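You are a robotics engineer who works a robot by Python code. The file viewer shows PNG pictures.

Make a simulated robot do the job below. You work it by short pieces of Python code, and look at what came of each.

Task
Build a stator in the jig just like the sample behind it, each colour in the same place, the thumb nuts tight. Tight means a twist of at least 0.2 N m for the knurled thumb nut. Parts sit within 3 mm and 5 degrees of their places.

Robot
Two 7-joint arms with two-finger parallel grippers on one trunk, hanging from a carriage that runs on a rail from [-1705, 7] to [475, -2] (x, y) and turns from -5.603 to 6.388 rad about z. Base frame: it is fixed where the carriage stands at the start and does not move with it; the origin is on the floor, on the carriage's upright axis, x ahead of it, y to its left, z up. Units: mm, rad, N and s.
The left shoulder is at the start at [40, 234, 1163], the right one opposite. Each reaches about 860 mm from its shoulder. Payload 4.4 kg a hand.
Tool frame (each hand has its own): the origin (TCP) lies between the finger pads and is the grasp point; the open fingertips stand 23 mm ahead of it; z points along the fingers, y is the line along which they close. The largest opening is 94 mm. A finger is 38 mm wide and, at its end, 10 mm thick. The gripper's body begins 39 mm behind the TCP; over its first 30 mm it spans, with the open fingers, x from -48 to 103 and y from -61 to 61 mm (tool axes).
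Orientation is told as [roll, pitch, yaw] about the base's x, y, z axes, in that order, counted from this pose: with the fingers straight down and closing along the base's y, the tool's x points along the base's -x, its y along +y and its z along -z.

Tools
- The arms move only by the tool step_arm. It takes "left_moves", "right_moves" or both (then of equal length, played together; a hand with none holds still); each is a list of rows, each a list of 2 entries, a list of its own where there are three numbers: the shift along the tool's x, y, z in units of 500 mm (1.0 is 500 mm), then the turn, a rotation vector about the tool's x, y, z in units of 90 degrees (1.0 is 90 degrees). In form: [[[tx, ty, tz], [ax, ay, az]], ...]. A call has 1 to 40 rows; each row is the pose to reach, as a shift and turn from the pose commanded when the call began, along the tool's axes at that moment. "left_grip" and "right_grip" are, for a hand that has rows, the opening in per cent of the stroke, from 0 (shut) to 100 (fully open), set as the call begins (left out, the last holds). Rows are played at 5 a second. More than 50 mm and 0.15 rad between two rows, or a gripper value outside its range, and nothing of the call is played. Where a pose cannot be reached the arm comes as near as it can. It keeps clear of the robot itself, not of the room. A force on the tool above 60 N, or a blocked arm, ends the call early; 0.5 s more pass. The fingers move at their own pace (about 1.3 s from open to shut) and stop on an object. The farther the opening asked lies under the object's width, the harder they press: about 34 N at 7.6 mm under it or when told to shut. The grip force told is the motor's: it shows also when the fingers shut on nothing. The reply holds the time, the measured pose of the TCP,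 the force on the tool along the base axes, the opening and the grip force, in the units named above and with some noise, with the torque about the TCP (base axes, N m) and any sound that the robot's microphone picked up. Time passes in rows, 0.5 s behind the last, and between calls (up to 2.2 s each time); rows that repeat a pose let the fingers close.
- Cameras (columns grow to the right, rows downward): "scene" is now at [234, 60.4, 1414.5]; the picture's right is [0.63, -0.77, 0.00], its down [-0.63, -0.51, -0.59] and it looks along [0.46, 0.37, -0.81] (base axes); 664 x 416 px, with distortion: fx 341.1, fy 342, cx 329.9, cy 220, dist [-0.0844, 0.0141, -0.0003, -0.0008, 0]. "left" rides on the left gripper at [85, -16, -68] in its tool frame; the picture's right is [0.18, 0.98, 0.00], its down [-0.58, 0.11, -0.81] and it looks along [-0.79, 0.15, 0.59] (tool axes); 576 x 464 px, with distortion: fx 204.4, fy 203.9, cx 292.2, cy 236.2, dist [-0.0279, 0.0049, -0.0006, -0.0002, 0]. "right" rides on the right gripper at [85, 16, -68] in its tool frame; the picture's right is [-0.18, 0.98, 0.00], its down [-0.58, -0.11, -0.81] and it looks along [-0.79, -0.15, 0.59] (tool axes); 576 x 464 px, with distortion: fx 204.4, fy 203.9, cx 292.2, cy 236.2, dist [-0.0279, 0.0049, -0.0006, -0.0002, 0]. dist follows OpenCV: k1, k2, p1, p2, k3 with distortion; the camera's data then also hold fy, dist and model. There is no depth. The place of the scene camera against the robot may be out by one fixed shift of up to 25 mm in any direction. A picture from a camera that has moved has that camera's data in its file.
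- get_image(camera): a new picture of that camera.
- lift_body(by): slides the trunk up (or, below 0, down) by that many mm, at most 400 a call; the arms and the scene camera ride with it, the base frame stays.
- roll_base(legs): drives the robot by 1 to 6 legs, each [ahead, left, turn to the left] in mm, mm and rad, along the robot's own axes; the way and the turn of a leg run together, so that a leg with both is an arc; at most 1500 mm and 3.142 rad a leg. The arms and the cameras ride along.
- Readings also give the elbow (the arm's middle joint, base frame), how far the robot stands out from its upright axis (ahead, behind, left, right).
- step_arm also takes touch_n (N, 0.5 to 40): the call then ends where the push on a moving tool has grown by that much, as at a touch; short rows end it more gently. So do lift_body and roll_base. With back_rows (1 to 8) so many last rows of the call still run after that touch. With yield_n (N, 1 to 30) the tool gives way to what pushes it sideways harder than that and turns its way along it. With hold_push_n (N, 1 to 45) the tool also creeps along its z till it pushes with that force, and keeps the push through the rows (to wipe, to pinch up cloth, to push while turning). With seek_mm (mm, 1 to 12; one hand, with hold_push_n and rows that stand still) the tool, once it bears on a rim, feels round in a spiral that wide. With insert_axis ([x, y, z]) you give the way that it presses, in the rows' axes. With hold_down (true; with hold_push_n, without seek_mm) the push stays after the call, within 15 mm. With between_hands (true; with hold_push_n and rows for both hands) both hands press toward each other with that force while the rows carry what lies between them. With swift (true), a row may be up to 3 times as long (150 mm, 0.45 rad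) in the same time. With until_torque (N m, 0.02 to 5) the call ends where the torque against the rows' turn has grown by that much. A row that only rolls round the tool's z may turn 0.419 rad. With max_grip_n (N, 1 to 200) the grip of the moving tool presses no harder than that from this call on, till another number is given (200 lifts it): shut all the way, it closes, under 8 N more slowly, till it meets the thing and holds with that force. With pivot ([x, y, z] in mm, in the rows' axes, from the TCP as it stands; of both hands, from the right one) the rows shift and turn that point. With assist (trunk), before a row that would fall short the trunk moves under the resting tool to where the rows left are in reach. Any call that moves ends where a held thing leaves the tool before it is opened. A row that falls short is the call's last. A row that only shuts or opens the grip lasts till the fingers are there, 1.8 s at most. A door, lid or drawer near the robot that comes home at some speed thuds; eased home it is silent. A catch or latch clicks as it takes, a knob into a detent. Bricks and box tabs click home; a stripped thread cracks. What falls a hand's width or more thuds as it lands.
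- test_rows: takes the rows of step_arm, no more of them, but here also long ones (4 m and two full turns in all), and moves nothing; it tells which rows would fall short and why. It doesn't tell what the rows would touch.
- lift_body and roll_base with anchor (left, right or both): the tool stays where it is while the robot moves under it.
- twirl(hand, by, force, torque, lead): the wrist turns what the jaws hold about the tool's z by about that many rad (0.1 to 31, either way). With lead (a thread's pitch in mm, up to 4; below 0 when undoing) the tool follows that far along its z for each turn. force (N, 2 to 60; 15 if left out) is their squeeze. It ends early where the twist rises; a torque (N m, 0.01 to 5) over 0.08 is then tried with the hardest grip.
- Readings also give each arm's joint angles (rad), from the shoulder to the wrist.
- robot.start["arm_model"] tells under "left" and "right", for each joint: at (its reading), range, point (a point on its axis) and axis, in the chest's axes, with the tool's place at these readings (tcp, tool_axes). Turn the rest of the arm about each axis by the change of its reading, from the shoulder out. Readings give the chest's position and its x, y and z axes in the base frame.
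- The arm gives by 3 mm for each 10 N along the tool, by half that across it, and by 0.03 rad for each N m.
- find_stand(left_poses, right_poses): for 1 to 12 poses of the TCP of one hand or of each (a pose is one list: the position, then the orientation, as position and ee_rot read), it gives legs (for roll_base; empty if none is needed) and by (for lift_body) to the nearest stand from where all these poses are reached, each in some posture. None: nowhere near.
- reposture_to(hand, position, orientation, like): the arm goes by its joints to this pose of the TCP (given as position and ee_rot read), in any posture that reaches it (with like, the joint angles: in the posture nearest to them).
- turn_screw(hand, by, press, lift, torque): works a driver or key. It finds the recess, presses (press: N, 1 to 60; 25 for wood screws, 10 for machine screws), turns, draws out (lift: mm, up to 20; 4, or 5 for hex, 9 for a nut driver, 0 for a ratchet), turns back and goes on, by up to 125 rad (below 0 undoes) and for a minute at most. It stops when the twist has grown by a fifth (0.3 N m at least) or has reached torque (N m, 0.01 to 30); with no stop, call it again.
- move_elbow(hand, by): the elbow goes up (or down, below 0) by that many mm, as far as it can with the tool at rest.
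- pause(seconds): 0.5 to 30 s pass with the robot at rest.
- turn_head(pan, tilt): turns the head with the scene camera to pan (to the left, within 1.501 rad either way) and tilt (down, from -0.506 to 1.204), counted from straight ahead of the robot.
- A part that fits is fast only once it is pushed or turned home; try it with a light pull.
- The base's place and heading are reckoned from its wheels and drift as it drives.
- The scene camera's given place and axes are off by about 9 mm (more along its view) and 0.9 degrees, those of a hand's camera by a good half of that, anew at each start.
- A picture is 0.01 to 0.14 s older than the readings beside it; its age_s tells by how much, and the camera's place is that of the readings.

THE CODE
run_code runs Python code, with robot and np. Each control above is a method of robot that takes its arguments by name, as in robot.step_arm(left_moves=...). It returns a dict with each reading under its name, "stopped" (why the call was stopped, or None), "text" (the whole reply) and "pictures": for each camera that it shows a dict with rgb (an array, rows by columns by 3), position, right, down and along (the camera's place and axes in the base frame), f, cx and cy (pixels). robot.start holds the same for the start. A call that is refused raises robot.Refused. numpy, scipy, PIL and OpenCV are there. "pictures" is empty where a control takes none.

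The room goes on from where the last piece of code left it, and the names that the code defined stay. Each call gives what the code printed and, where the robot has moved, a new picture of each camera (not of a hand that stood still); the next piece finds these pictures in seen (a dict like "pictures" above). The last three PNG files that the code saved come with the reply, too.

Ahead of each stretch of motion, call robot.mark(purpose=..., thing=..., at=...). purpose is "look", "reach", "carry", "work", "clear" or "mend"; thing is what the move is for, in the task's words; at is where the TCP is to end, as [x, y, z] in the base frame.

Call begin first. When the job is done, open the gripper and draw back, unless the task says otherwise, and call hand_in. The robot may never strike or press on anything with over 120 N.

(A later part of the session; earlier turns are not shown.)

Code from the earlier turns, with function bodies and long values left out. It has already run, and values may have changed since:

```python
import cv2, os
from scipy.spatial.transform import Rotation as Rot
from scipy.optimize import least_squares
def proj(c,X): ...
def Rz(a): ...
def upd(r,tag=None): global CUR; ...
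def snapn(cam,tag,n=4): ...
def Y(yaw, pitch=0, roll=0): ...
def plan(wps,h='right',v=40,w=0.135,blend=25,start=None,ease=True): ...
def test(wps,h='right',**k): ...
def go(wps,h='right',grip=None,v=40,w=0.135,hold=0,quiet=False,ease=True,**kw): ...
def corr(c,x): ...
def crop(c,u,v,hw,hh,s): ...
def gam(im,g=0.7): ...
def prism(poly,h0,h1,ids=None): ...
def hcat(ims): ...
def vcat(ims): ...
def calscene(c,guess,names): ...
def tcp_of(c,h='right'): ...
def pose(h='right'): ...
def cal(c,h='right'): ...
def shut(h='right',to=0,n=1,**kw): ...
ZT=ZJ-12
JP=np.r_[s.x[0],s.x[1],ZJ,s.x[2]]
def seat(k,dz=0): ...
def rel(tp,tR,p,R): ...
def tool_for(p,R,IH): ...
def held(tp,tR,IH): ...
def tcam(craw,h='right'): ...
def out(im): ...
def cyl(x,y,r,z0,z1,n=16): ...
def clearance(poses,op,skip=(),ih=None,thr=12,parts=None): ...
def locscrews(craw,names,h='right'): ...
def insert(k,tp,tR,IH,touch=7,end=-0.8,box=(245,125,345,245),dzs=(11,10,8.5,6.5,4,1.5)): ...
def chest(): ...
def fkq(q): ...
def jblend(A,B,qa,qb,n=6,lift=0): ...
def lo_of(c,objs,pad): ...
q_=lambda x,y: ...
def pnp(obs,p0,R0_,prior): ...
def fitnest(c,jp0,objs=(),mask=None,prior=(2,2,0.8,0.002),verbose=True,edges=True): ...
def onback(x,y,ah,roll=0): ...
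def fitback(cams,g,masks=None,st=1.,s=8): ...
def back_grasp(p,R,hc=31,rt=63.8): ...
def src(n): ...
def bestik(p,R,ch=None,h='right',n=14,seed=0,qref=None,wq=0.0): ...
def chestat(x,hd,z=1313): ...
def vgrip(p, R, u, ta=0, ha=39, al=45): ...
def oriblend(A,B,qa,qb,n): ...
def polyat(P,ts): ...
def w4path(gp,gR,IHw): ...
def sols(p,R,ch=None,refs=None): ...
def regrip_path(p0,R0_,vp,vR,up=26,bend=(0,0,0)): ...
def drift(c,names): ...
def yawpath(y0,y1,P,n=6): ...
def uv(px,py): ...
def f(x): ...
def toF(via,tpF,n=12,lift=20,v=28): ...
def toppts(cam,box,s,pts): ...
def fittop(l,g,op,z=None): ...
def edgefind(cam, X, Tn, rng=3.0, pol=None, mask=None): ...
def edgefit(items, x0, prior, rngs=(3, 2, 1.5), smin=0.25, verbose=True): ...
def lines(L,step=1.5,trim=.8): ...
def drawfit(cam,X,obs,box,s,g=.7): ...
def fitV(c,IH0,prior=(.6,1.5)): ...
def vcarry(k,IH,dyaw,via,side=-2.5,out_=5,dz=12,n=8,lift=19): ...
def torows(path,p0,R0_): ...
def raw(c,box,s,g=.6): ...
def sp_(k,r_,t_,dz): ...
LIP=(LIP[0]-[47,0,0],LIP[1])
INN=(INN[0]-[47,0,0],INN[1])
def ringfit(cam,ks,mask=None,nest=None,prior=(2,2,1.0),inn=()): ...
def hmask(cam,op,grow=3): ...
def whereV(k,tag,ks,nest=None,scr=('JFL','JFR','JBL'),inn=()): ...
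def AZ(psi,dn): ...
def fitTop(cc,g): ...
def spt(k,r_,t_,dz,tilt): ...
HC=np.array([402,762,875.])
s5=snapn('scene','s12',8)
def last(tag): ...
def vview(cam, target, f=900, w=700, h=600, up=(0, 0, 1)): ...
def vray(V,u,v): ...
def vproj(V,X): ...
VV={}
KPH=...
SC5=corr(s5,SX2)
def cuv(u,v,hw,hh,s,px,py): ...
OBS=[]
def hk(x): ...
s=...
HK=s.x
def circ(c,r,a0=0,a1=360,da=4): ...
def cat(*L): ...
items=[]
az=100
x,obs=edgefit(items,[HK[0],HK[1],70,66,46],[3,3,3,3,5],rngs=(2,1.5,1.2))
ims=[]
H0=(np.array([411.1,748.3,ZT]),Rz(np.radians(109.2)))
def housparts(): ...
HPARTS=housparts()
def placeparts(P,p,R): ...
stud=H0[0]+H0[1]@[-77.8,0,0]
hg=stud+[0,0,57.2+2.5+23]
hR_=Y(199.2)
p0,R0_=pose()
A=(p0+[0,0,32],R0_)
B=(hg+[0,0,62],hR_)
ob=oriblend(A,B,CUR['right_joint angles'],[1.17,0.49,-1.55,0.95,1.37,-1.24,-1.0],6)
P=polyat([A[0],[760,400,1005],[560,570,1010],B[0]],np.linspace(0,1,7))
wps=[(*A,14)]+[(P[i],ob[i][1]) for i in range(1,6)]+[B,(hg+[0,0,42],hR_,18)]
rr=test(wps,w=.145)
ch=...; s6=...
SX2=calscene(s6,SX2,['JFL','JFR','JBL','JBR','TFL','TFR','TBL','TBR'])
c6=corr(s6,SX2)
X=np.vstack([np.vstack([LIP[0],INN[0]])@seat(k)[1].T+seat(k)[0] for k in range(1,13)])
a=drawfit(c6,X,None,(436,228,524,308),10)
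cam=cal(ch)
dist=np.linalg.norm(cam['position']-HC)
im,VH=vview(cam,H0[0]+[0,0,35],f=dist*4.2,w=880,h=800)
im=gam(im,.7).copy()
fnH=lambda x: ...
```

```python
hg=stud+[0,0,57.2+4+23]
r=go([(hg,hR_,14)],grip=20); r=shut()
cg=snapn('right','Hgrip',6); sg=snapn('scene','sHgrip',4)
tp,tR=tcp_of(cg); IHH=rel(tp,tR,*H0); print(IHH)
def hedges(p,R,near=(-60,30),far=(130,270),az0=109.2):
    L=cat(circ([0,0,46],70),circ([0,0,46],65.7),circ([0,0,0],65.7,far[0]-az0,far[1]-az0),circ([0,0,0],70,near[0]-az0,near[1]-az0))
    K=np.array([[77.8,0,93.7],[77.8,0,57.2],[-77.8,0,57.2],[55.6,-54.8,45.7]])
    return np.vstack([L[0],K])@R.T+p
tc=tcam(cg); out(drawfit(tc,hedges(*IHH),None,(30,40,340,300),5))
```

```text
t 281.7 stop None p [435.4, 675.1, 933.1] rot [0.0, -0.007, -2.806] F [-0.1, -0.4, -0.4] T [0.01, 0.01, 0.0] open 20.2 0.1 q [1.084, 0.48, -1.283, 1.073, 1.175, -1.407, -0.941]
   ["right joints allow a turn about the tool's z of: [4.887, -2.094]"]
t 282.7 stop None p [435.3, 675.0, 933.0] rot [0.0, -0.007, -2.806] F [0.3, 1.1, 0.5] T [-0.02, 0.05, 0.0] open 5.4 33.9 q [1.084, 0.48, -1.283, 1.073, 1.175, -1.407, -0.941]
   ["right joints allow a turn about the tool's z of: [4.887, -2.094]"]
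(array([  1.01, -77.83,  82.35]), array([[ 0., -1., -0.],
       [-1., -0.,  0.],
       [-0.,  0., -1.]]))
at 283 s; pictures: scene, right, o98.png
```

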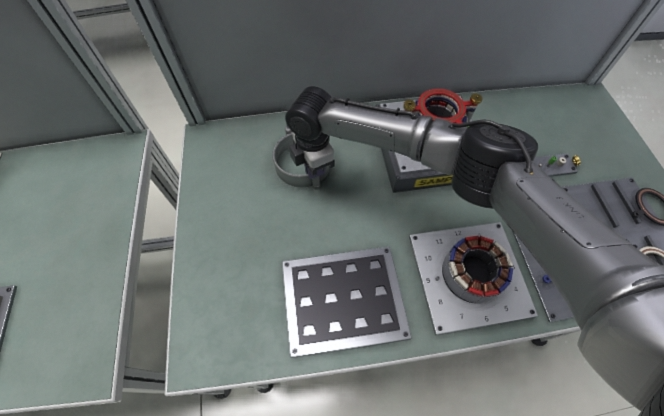

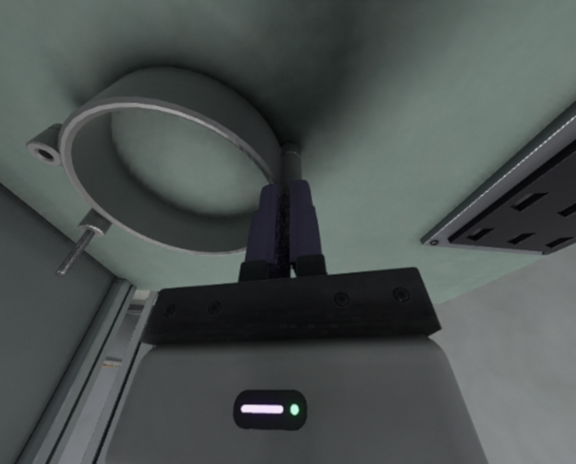

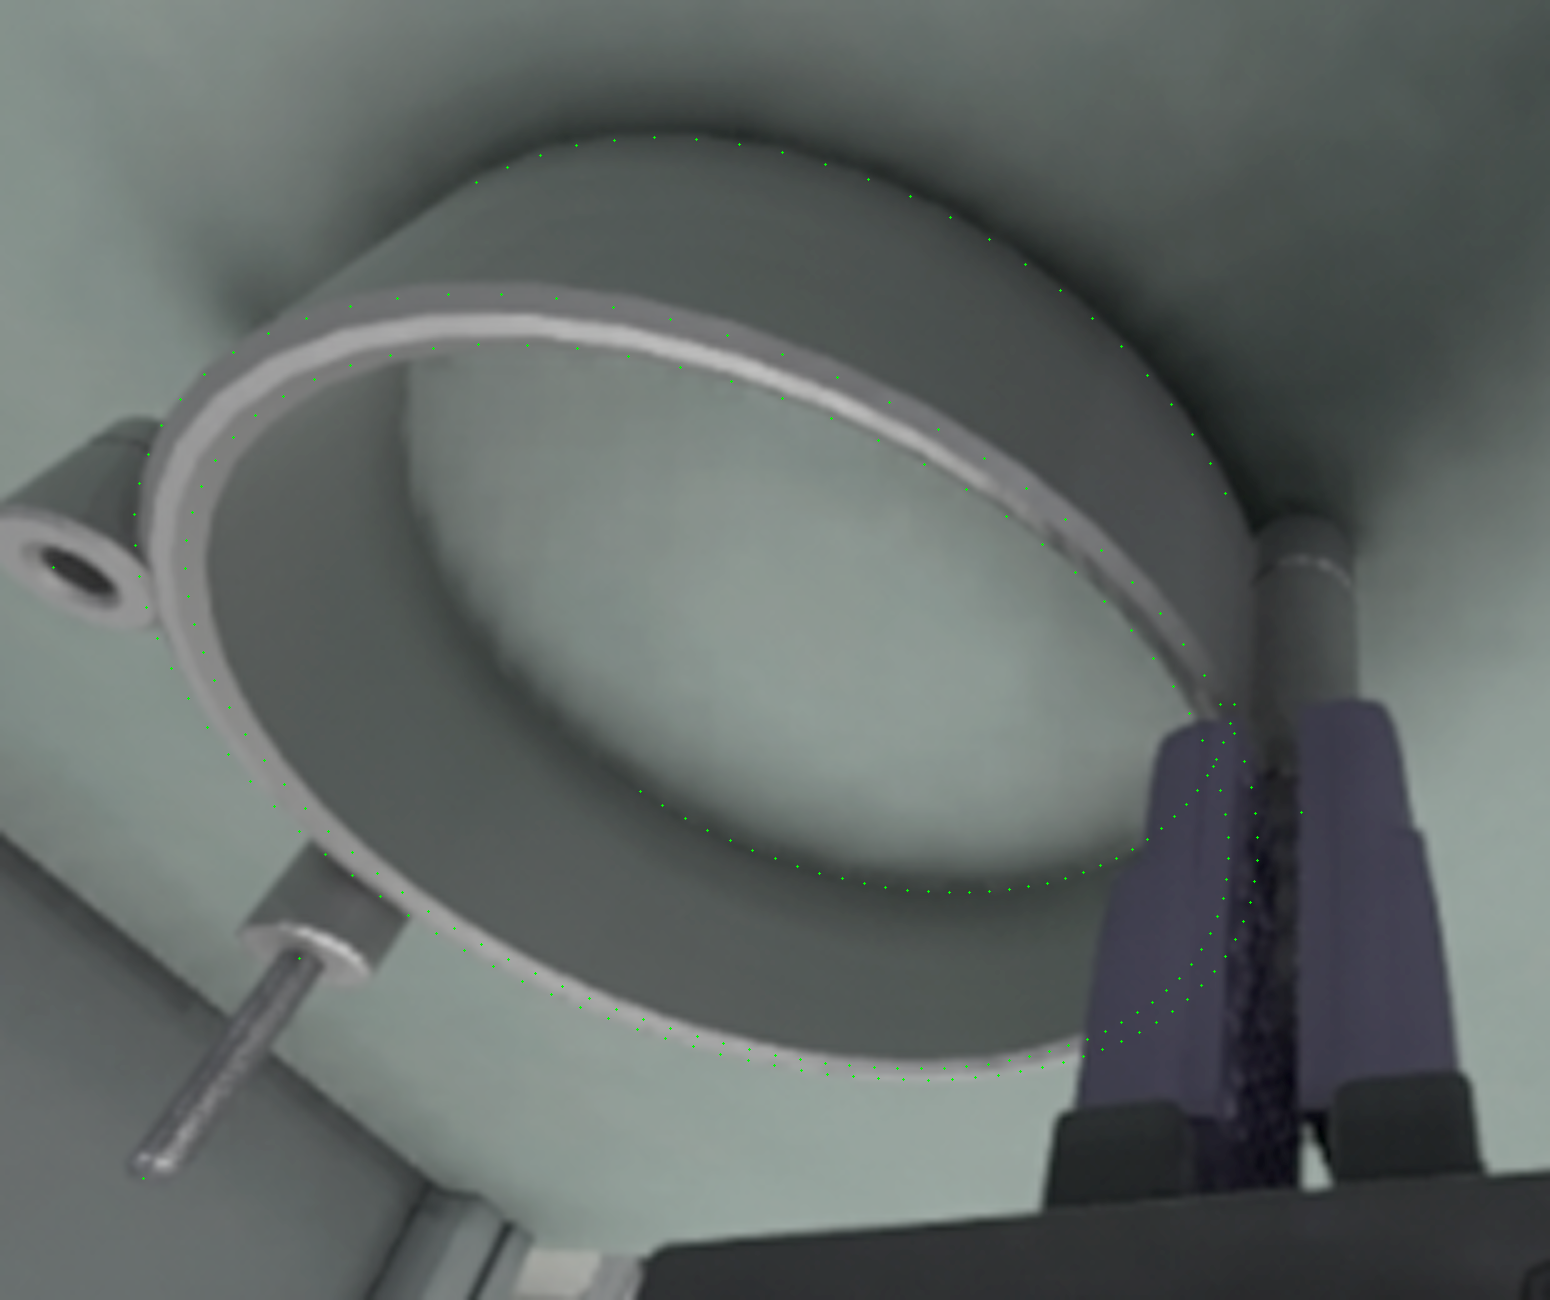

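```python
p0,R0_=pose()
r=go([(p0+[0,0,14],R0_,5)],hold=2)
cu=snapn('right','Hup',6)
out(drawfit(tcam(cu),hedges(*IHH),None,(20,40,340,300),5)); print(r['text'])
```

```text
t 284.8 stop None p [435.8, 673.1, 946.7] rot [0.0, -0.007, -2.806] F [0.0, -1.2, -4.0] T [-0.3, -0.11, -0.01] open 5.3 34.2 q [1.098, 0.494, -1.276, 1.107, 1.178, -1.433, -0.927]
   ["right joints allow a turn about the tool's z of: [4.887, -2.094]"]
time: 284.8
left_position: [-43.4, 123.0, 1242.6]
left_ee_rot: [0.001, 0.0, 1.977]
left_force: [-0.8, 0.1, -1.4]
left_mean force: [0.05, -0.19, 0.03]
left_ft_torque: [0.02, 0.0, 0.02]
left_opening: 93.9
left_grip_force: 0.0
left_joint angles: [-0.045, 1.517, 0.394, 2.293, 1.768, -1.868, 0.742]
left_elbow: [-111.8, -181.3, 1305.0]
right_position: [435.8, 673.1, 946.7]
right_ee_rot: [0.0, -0.007, -2.806]
right_force: [0.0, -1.2, -4.0]
right_mean force: [0.06, 0.13, -4.01]
right_ft_torque: [-0.3, -0.11, -0.01]
right_opening: 5.3
right_grip_force: 34.2
right_joint angles: [1.098, 0.494, -1.276, 1.107, 1.178, -1.433, -0.927]
right_elbow: [688.3, 469.6, 1162.5]
right joints allow a turn about the tool's z of: [4.887, -2.094]
trunk travel left (down, up): [-449.0, 321.0]
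robot x, y, heading: [469.8, -1.5, 1.975]
stands out: [688.0, 94.0, 682.0, 464.0]
chest position: [471.1, -2.9, 1312.5]
chest axes: [[-0.3938, 0.9192, -0.0003], [-0.9192, -0.3938, 0.0001], [0.0, 0.0003, 1.0]]
head pan, tilt: [-0.55, 1.098]
at 285 s; pictures: scene, right, o99.png
```

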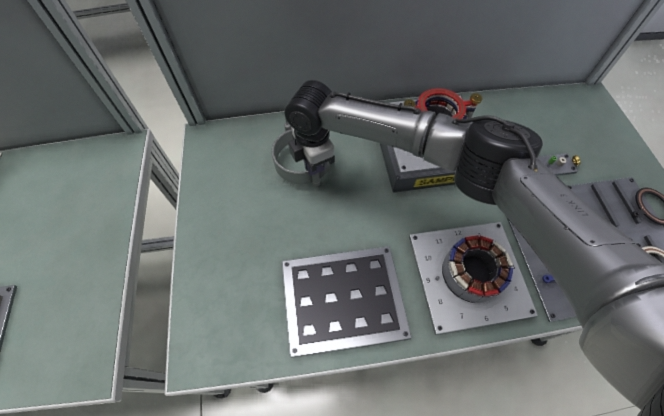

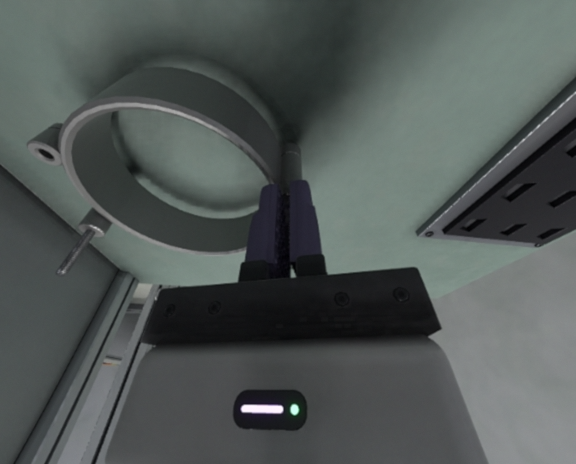

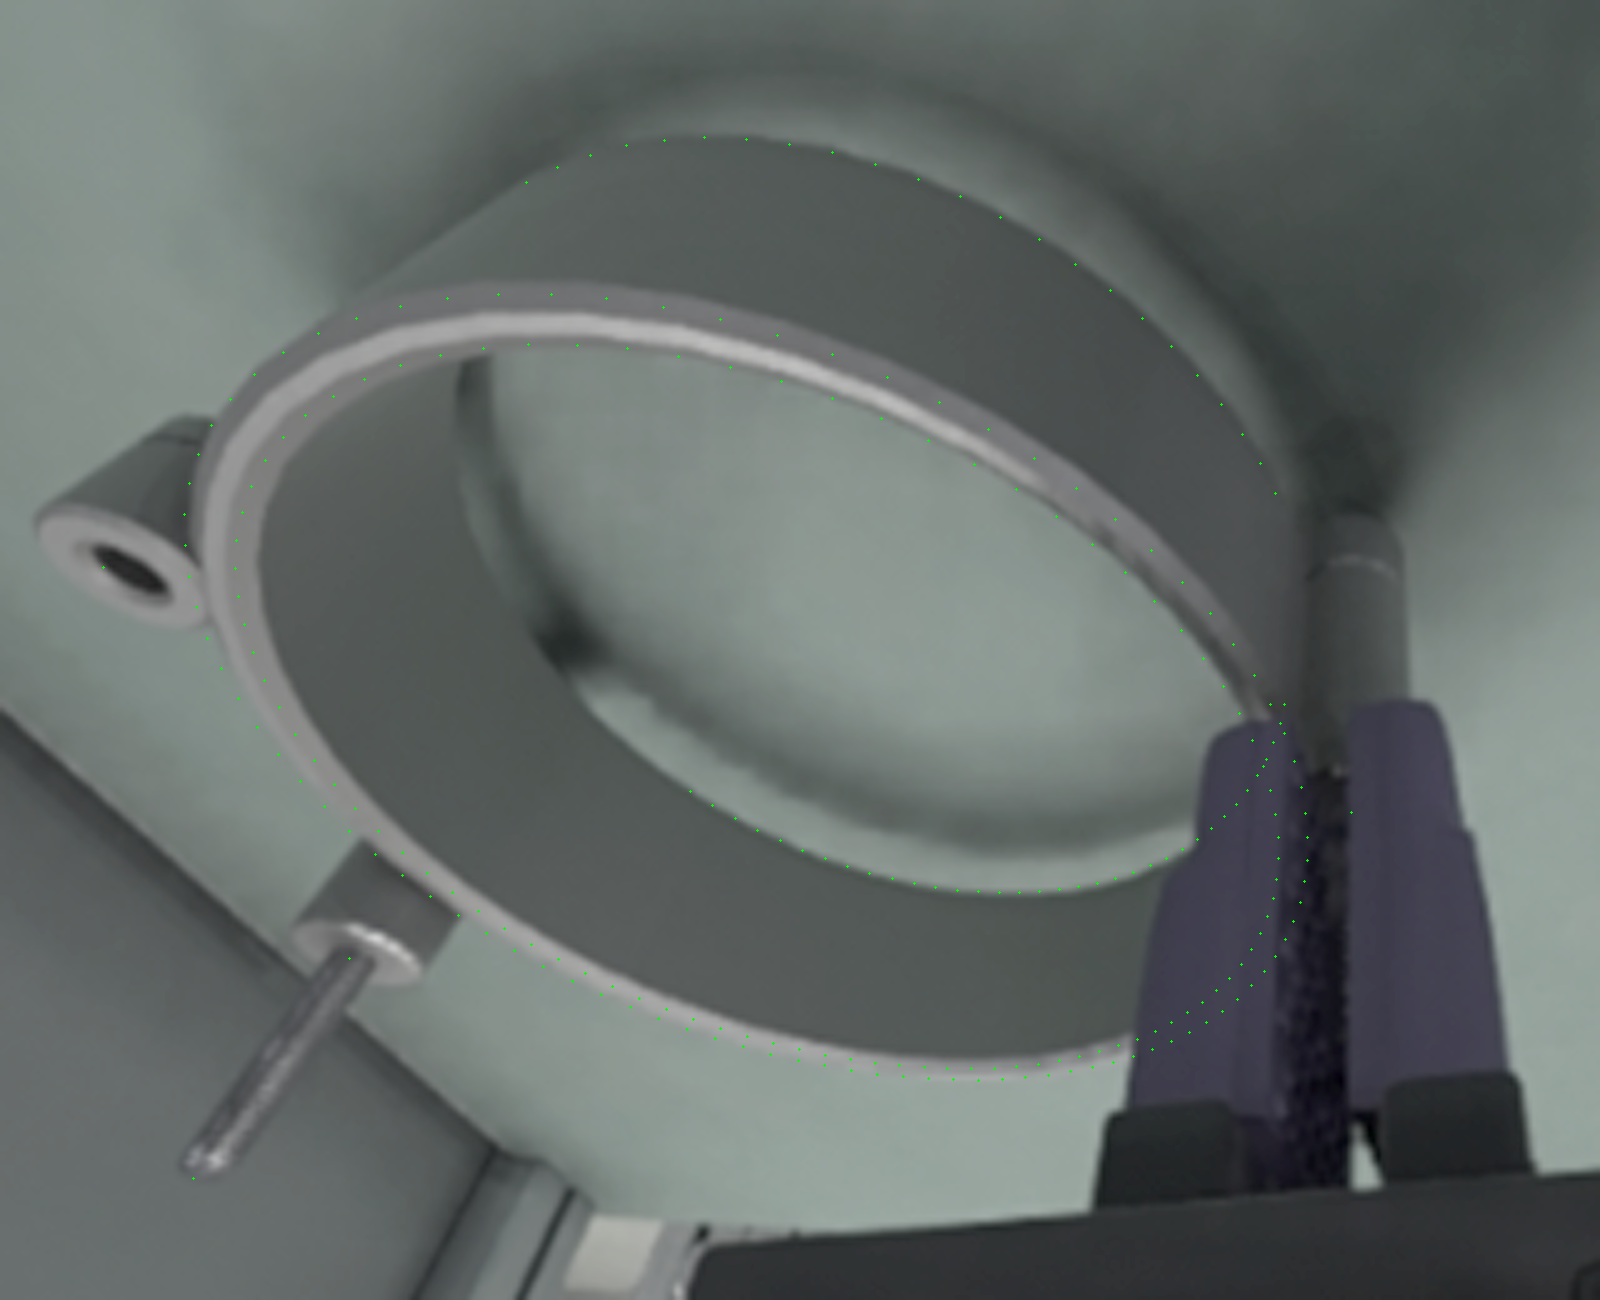

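```python
def hous_edges(cam,p,R,sh):
    Ri,Ro,Hb=sh[:3]; o=R.T@(cam['position']-p); az=np.degrees(np.arctan2(o[1],o[0])); d=np.hypot(*o[:2]); sil=np.degrees(np.arccos(min(Ro/d,1)))
    return o,az,sil
def hfn(cam,p0,R0_):
    o,az,sil=hous_edges(cam,p0,R0_,[65.7,70,45])
    def ok(X): # keep clear of the bosses
        a=np.degrees(np.arctan2(X[:,1],X[:,0])); return (np.abs((a+90)%180-90)>10)&(np.abs(a+45)>9)
    A=circ([0,0,0],1,az-sil+6,az+sil-6,3); B=circ([0,0,0],1,az+180-62,az+180+62,3); C=circ([0,0,0],1,az+180-100,az+180+100,3)
    kA=ok(A[0]); A=(A[0][kA],A[1][kA])
    def fn(p,R,sh):
        Ri,Ro,Hb=sh[:3]; X=np.vstack([A[0]*Ro,A[0]*Ro+[0,0,Hb],B[0]*Ri,C[0]*Ri+[0,0,Hb]]); T=np.vstack([A[1],A[1],B[1],C[1]])
        for s in(1,-1):   # the far stud's two sides
            c=np.array([sh[3],0,0]); v=o[:2]-c[:2]; v/=np.linalg.norm(v); n=np.array([-v[1],v[0],0])*s*sh[4]
            X=np.vstack([X,[c+n+[0,0,h] for h in np.arange(64,90,2.5)]]); T=np.vstack([T,[[0,0,1]]*11])
        return X@R.T+p,T@R.T
    return fn
def pose6(p0,R0_,x,piv=(0,0,23)):
    R=R0_@Rot.from_rotvec(np.radians(x[3:6])).as_matrix(); return p0+R0_@(np.array(piv)+x[:3])-R@piv,R
tcu=tcam(cu); f1=hfn(tcu,*IHH); cpre=cal(ch); f2=hfn(cpre,*H0)
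items=[(tcu,lambda x:f1(*pose6(*IHH,x[:6]),x[6:11]),hmask(tcu,5.3)),(cpre,lambda x:f2(*pose6(*H0,np.r_[x[11:14],0,0,x[14]]),x[6:11]),hmask(cpre,35.3))]
x,obs=edgefit(items,[0,0,0,0,0,0,65.7,70,45,77.8,2.8,0,0,0,0],[2,2,1.5,.6,.6,1,.5,.5,1,.5,.5,1,1,.7,1],rngs=(3,2,1.5,1.2))
HSH=x[6:11]; IHH1=pose6(*IHH,x[:6]); print(IHH1); print('held stud in tool',IHH1[0]+IHH1[1]@[-HSH[3],0,80])
out(drawfit(tcu,items[0][1](x)[0],obs[0],(20,40,340,300),5))
```

```text
edgefit [ 0.11  0.95 -0.46  0.03  0.19 -0.14 65.68 71.12 43.93 77.83  2.8   0.19  0.12  1.42 -0.12] n 313 med|r| 0.1
(array([  0.05, -77.86,  82.81]), array([[ 0., -1., -0.],
       [-1., -0., -0.],
       [ 0.,  0., -1.]]))
held stud in tool [-0.52 -0.2   2.65]
at 285 s; pictures: o100.png
```

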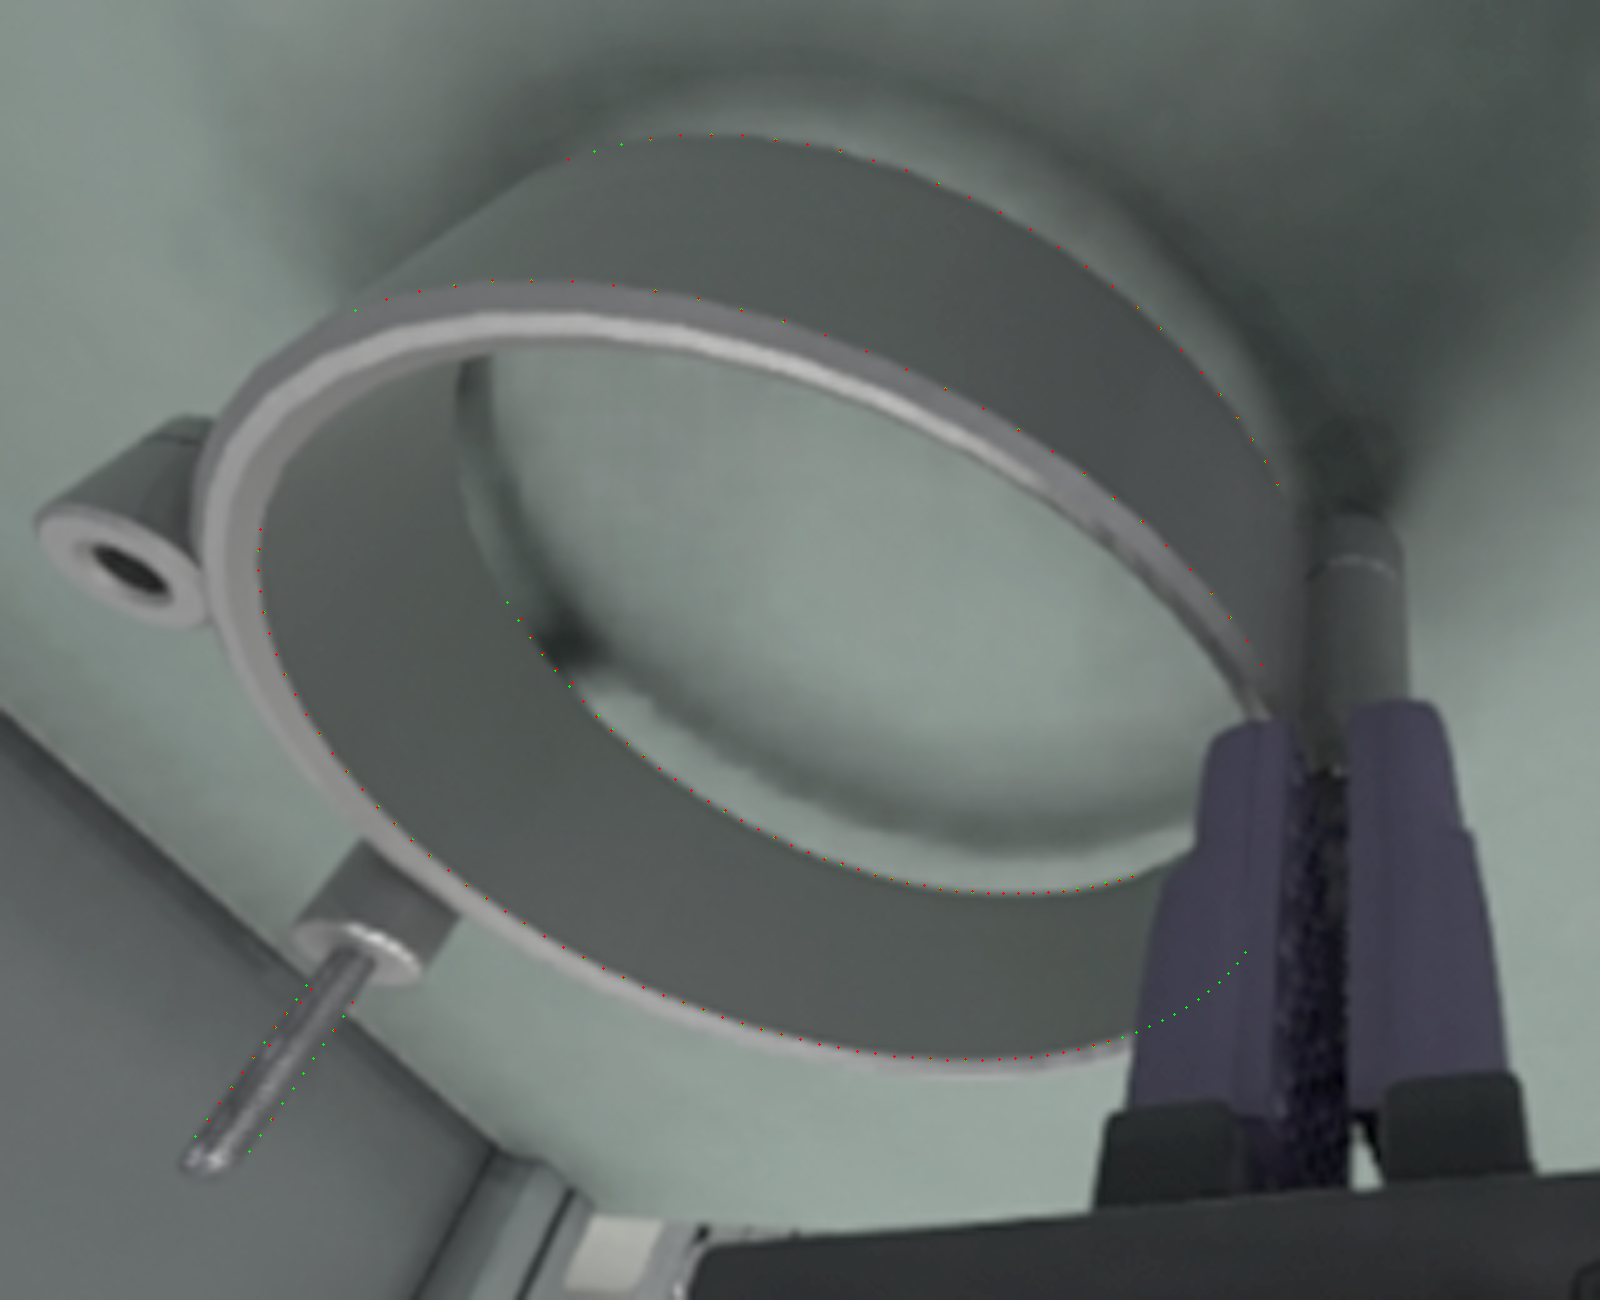

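```python
IH_H=(IHH1[0]+IHH1[1]@[0,0,-1.0],IHH1[1]); HOUS={}
def hseat(dz=0,dx=0,dy=0,da=0): return JP[:3]+[dx,dy,dz],Rz(JP[3]+np.radians(da))
p0,R0_=pose(); hp,hR=held(p0,R0_,IH_H); print(hp)
P=polyat([hp,[430,700,866],[480,620,905],[570,520,940],[680,425,942],hseat(76)[0]],np.linspace(0,1,11)); a0=109.2
sm=lambda t:t
wps=[(*tool_for(P[i],Rz(np.radians(a0+(-0.18-a0)*i/10)),IH_H),min(28,10+6*i)) for i in range(1,11)]+[(*tool_for(*hseat(63),IH_H),8)]
path=plan(wps); clearance(path,5.3,ih=IH_H,parts=HPARTS,thr=20); rr=test(wps)
if 'every' in rr['text']:
    robot.mark(purpose='carry',thing='housing',at=list(tool_for(*hseat(),IH_H)[0]))
    r=go(wps); c1=snapn('right','Hover',6); s7=snapn('scene','sHover',6)
    out(cv2.resize(gam(c1['rgb']),None,fx=2.5,fy=2.5,interpolation=cv2.INTER_CUBIC))
```

```text
[410.23 746.29 861.56]
{('held', 'table'): (12.1, 0), ('held', 'p11'): (5.7, 19), ('held', 'p10'): (5.7, 19), ('held', 'p9'): (5.7, 19), ('held', 'p12'): (5.7, 19), ('held', 'p8'): (5.7, 19), ('held', 'p7'): (5.7, 19), ('held', 'p6'): (5.7, 19), ('held', 'p1'): (5.7, 19), ('held', 'p5'): (5.7, 19), ('held', 'p2'): (5.7, 19), ('held', 'p3'): (5.7, 19), ('held', 'p4'): (5.7, 19)}
20 rows: every row is in reach
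t 289.2 stop None p [654.7, 404.5, 1019.8] rot [-0.01, -0.018, 1.574] F [-5.8, 7.4, 16.9] T [0.09, -0.34, 0.2] open 5.2 33.8 q [0.593, 1.344, -1.018, 2.443, 1.115, -1.47, 1.468]
   ["right joints allow a turn about the tool's z of: [1.571, -4.538]"]
at 289 s; pictures: scene, right, o101.png
```

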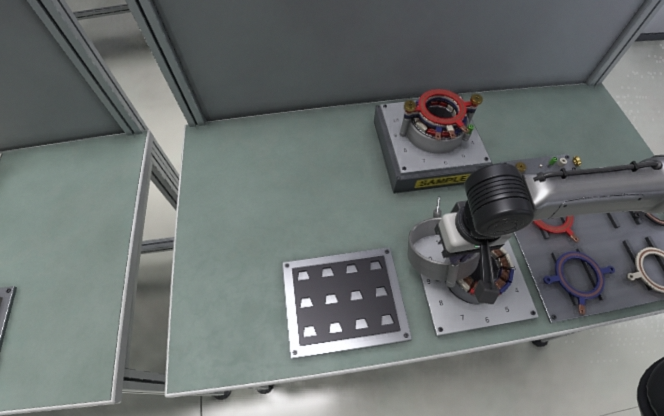

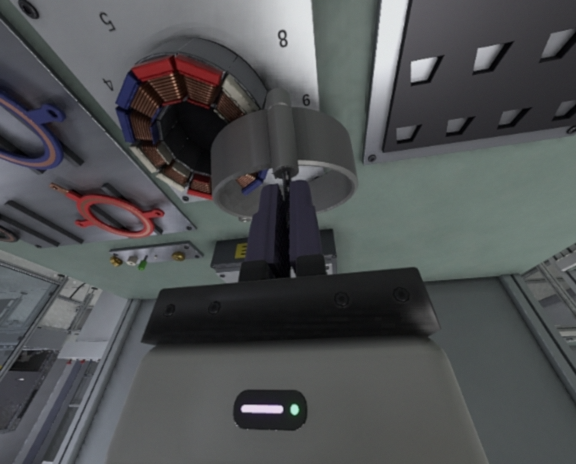

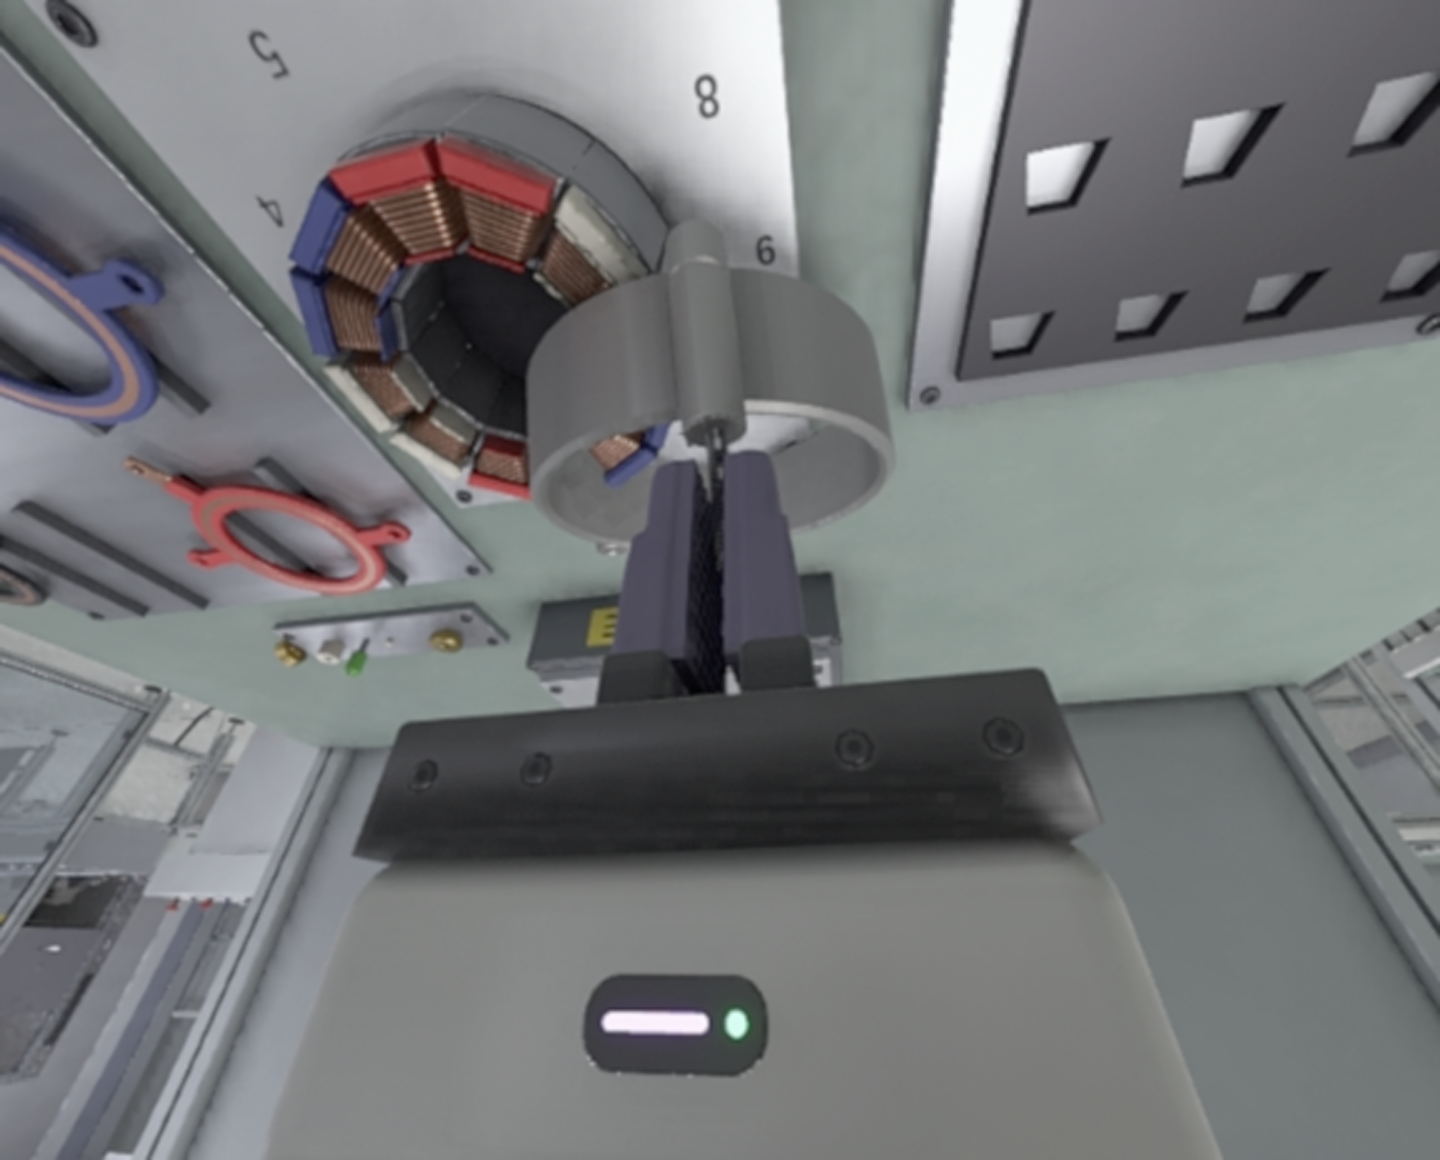

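```python
c7=corr(s7,SX2)
out(hcat([gam(crop(s7,462,255,65,65,7),.7),gam(crop(c1,270,150,100,100,4.5) if False else raw(c1,(190,70,380,260),5,.7))]))
print(r['text'])
```

```text
time: 289.2
left_position: [-43.5, 125.5, 1242.5]
left_ee_rot: [0.001, -0.002, 1.977]
left_force: [-0.1, 0.7, 0.0]
left_ft_torque: [0.01, 0.01, -0.02]
left_opening: 93.9
left_grip_force: 0.0
left_joint angles: [-0.044, 1.52, 0.396, 2.293, 1.772, -1.868, 0.742]
left_elbow: [-116.6, -178.3, 1300.6]
right_position: [654.7, 404.5, 1019.8]
right_ee_rot: [-0.01, -0.018, 1.574]
right_force: [-5.8, 7.4, 16.9]
right_ft_torque: [0.09, -0.34, 0.2]
right_opening: 5.2
right_grip_force: 33.8
right_joint angles: [0.593, 1.344, -1.018, 2.443, 1.115, -1.47, 1.468]
right_elbow: [970.4, 337.1, 1225.1]
right joints allow a turn about the tool's z of: [1.571, -4.538]
trunk travel left (down, up): [-449.0, 321.0]
robot x, y, heading: [469.7, -1.5, 1.975]
stands out: [374.0, 94.0, 681.0, 667.0]
chest position: [471.0, -0.8, 1311.5]
chest axes: [[-0.3939, 0.9192, 0.0017], [-0.9192, -0.3939, -0.0004], [0.0003, -0.0017, 1.0]]
head pan, tilt: [-0.55, 1.098]
at 289 s; pictures: o102.png
```

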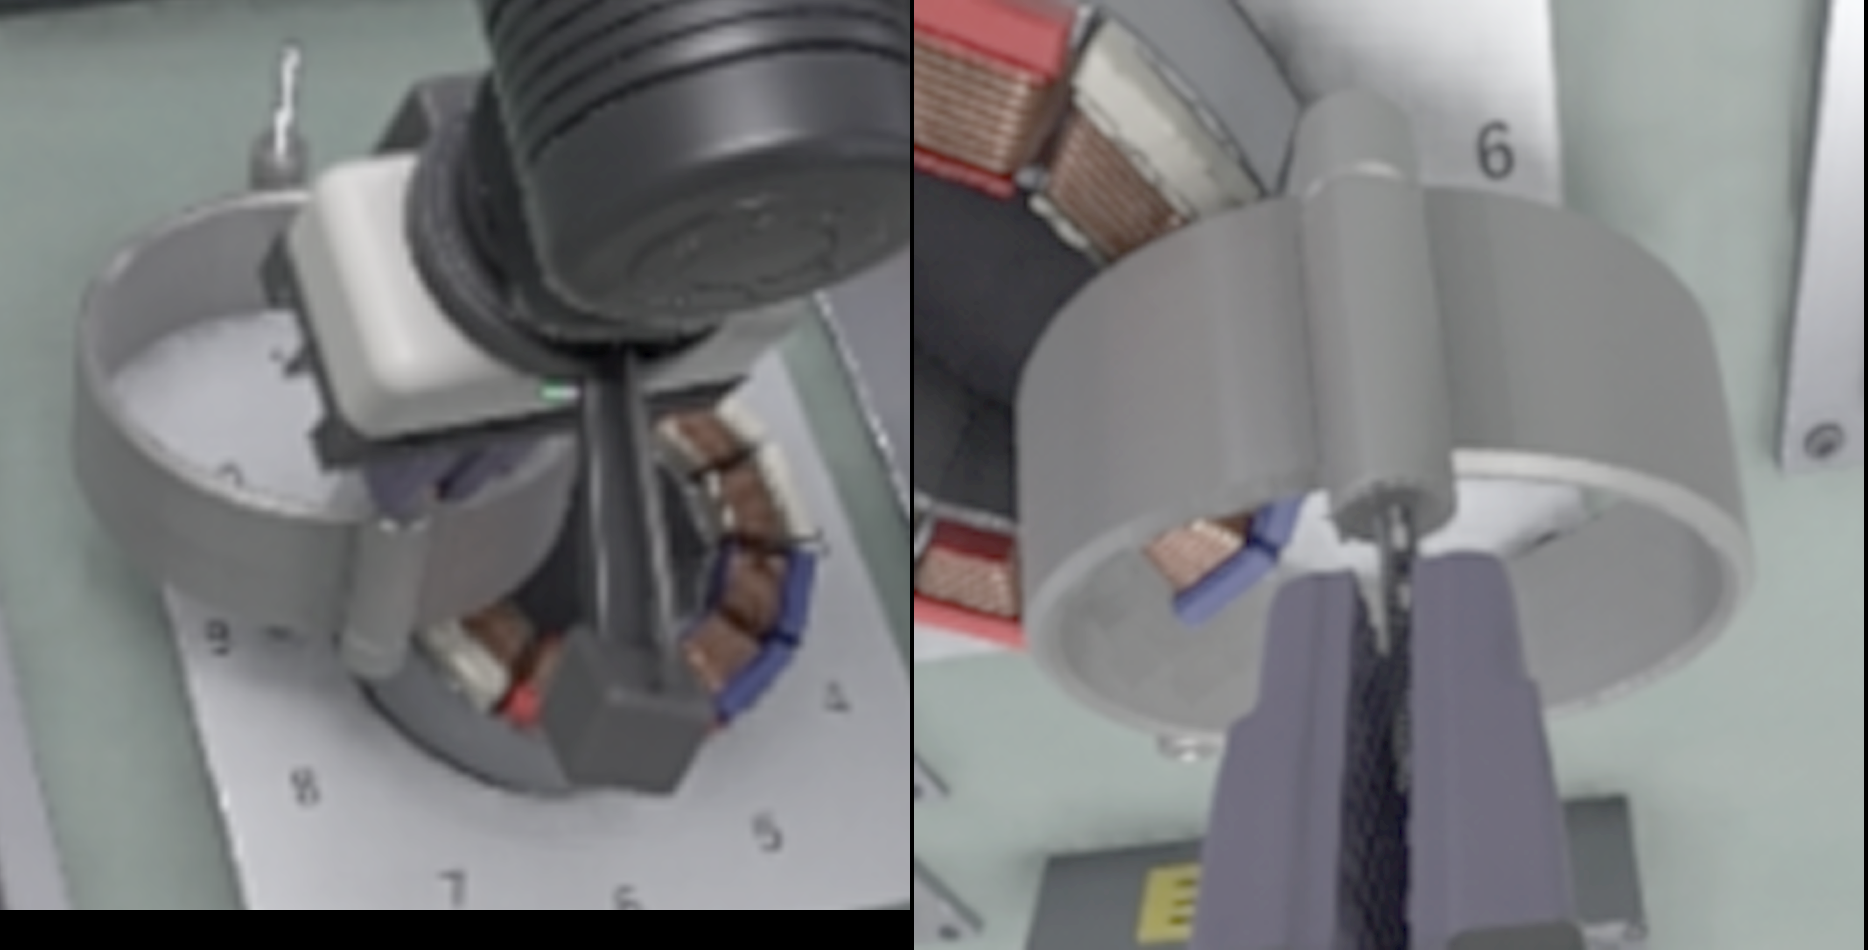

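```python
l=locscrews(c1,['JFR','TBR','JBR']); cc=cal(l); tp,tR=tcp_of(l); print(tp)
hu=lambda px,py:np.array([190+(px-914+.5)/5-.5,70+(py+.5)/5-.5]); su=lambda px,py:cuv(462,255,65,65,7,px,py)
SXt=calscene(s7,SX2,['JFL','JFR','TFL','TFR','TBL','TBR']); c7=corr(s7,SXt)
ob=[(cc,(-77.8,0,57.2),hu(1393,510)),(cc,(-77.8,0,0),hu(1355,128)),(cc,(55.6,-54.8,46),hu(1190,743)),(c7,(77.8,0,93.7),su(292,47)),(c7,(77.8,0,57.2),su(279,145)),(c7,(-77.8,0,0),su(374,657))]
Pg=(np.array([655,480,915.]),Rz(np.radians(90))@Rot.from_euler('y',15,degrees=True).as_matrix())
f=lambda x:np.concatenate([proj(c,pose6(*Pg,x)[0]+pose6(*Pg,x)[1]@np.array(X))-u for c,X,u in ob])
s=least_squares(f,np.zeros(6)); print(s.fun); Pg=pose6(*Pg,s.x)
Pe=(Pg[0]+Pg[1]@[0,0,1.],Pg[1]); f1=hfn(cc,*Pe); f2=hfn(c7,*Pe)
m7=np.zeros(s7['rgb'].shape[:2],bool); m7[:,436:]=True; m7[265:290,436:444]=False
x,obs=edgefit([(cc,lambda x:f1(*pose6(*Pe,x),HSH),hmask(cc,5.2)),(c7,lambda x:f2(*pose6(*Pe,x),HSH),m7)],np.zeros(6),[3,3,3,3,3,3],rngs=(3,2,1.5))
Pe=pose6(*Pe,x); Hn=(Pe[0]-Pe[1]@[0,0,1.],Pe[1]); print(Hn, Rot.from_matrix(Hn[1]).as_euler('ZYX',degrees=True))
IHn=rel(tp,tR,*Hn); print('stud top/base in tool',IHn[0]+IHn[1]@[-77.8,0,93.7],IHn[0]+IHn[1]@[-77.8,0,57.2])
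clearance([(tp,tR)],5.2,ih=IHn,parts=HPARTS,thr=25)
out(hcat([drawfit(cc,f1(*Pe,HSH)[0],obs[0],(190,70,380,260),5),drawfit(c7,f2(*Pe,HSH)[0],obs[1],(397,190,527,320),7)]))
```

```text
screws shift [ 0.24 -0.83  0.22] [ 0.03  0.04  0.04 -0.03 -0.06  0.  ]
[ 655.8   404.01 1018.92]
[ -0.53  14.26 -10.25] [ 0.7  -0.94  0.44] [ 0.02 -0.02 -0.01  0.12  0.15 -0.11  0.04  0.06 -0.14  0.1  -0.08 -0.16]
[-0.28 -0.16  0.25  0.54  0.09  0.64  0.01  0.77  0.23  0.93 -0.3   0.62]
edgefit [ 1.68 -0.86 -0.21 -0.75 -0.08  0.34] n 218 med|r| 0.19
(array([672.41, 438.05, 893.76]), array([[ 0.16, -0.99, -0.03],
       [ 0.89,  0.14,  0.42],
       [-0.41, -0.1 ,  0.9 ]])) [79.6  24.51 -6.07]
stud top/base in tool [-4.08 -0.98  8.19] [11.98 -1.6  40.96]
{('held', 'table'): (8.4, 0), ('held', 'jig'): (0.3, 0), ('held', 'p11'): (8.0, 0), ('held', 'p10'): (15.2, 0), ('held', 'p9'): (5.6, 0), ('held', 'p12'): (-7.2, 0), ('held', 'p8'): (2.8, 0), ('held', 'p7'): (14.2, 0), ('held', 'p6'): (24.7, 0), ('held', 'p1'): (5.2, 0), ('held', 'p2'): (17.4, 0)}
at 289 s; pictures: o103.png
```

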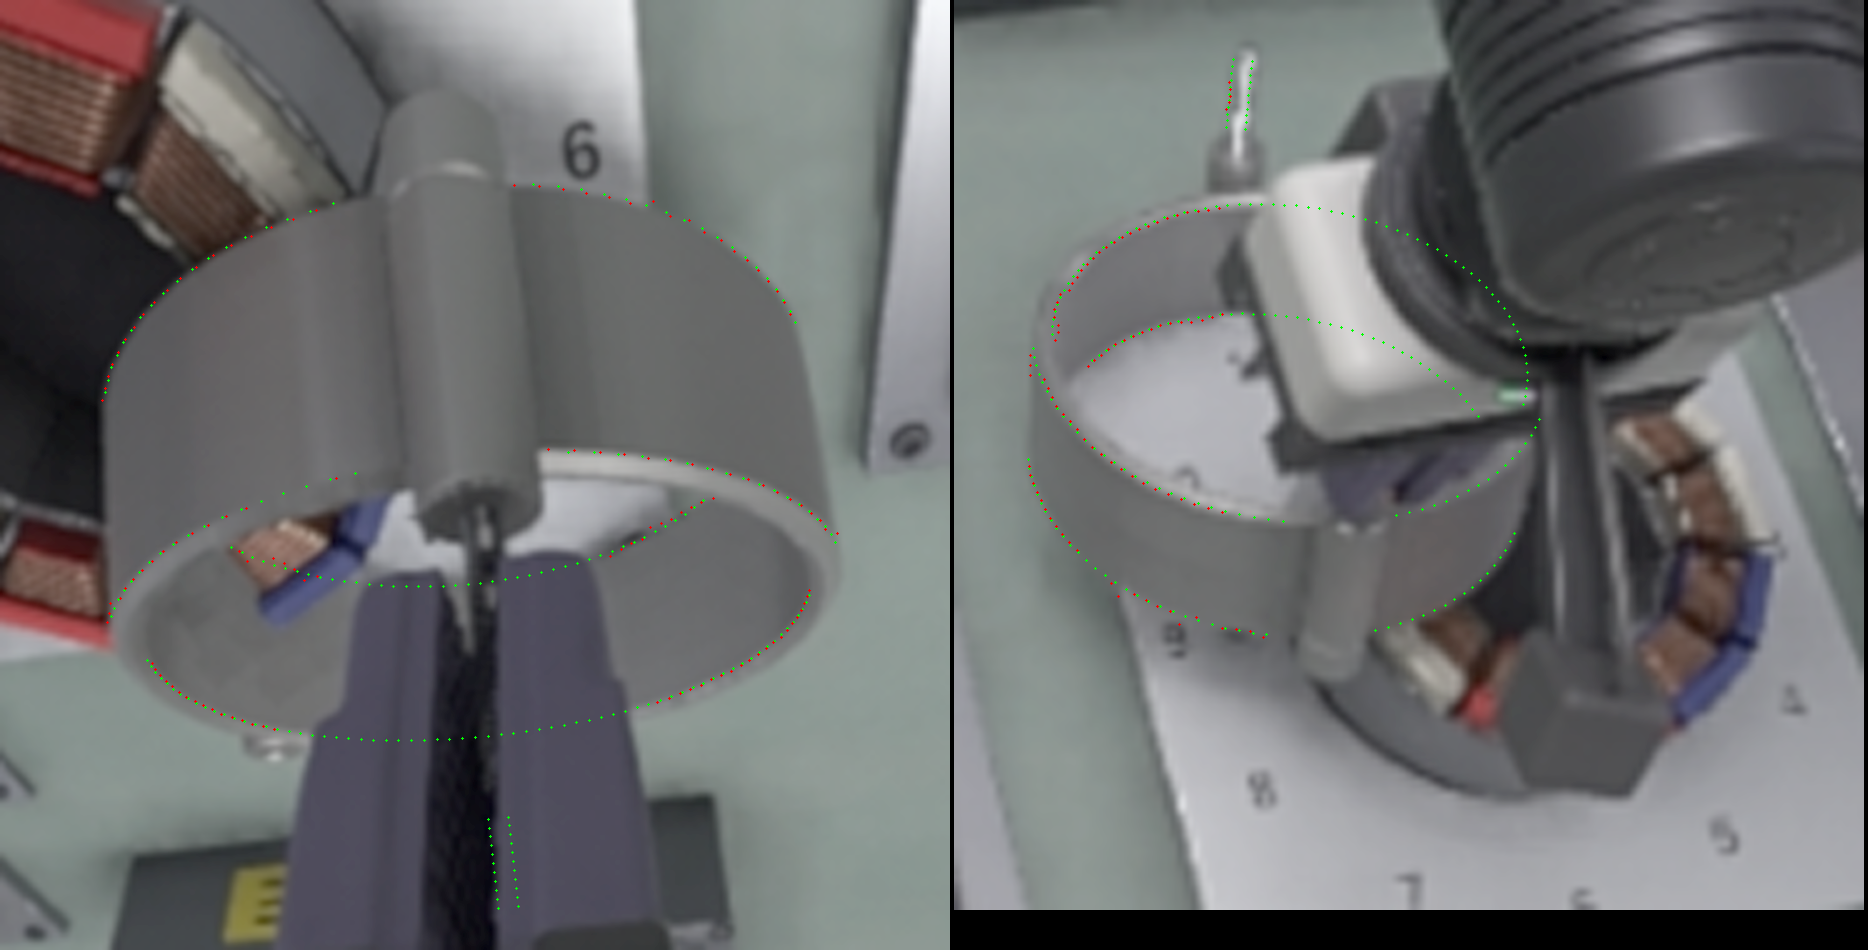

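```python
def wire(k,col=None):
    p,R=seat(k); L=lines([((62.3,-13.9,57.3),(62.3,13.9,57.3)),((62.3,13.9,57.3),(55,12.4,57.3)),((62.3,-13.9,57.3),(55,-12.4,57.3)),((55,-12.4,57.3),(55,12.4,57.3)),((38.7,-8.2,57.3),(38.7,8.2,57.3))],step=1.2,trim=0)[0]-[47,0,0]; return L@R.T+p
X=np.vstack([wire(k) for k in range(1,13)])
out(hcat([drawfit(cc,X,None,(110,45,290,225),6),raw(c1,(150,130,290,240),6,.7)]))
lc=snapn('left','Lmis',4); out(cv2.resize(gam(lc['rgb']),None,fx=2,fy=2,interpolation=cv2.INTER_CUBIC))
```

```text
at 289 s; pictures: o104.png, o105.png
```

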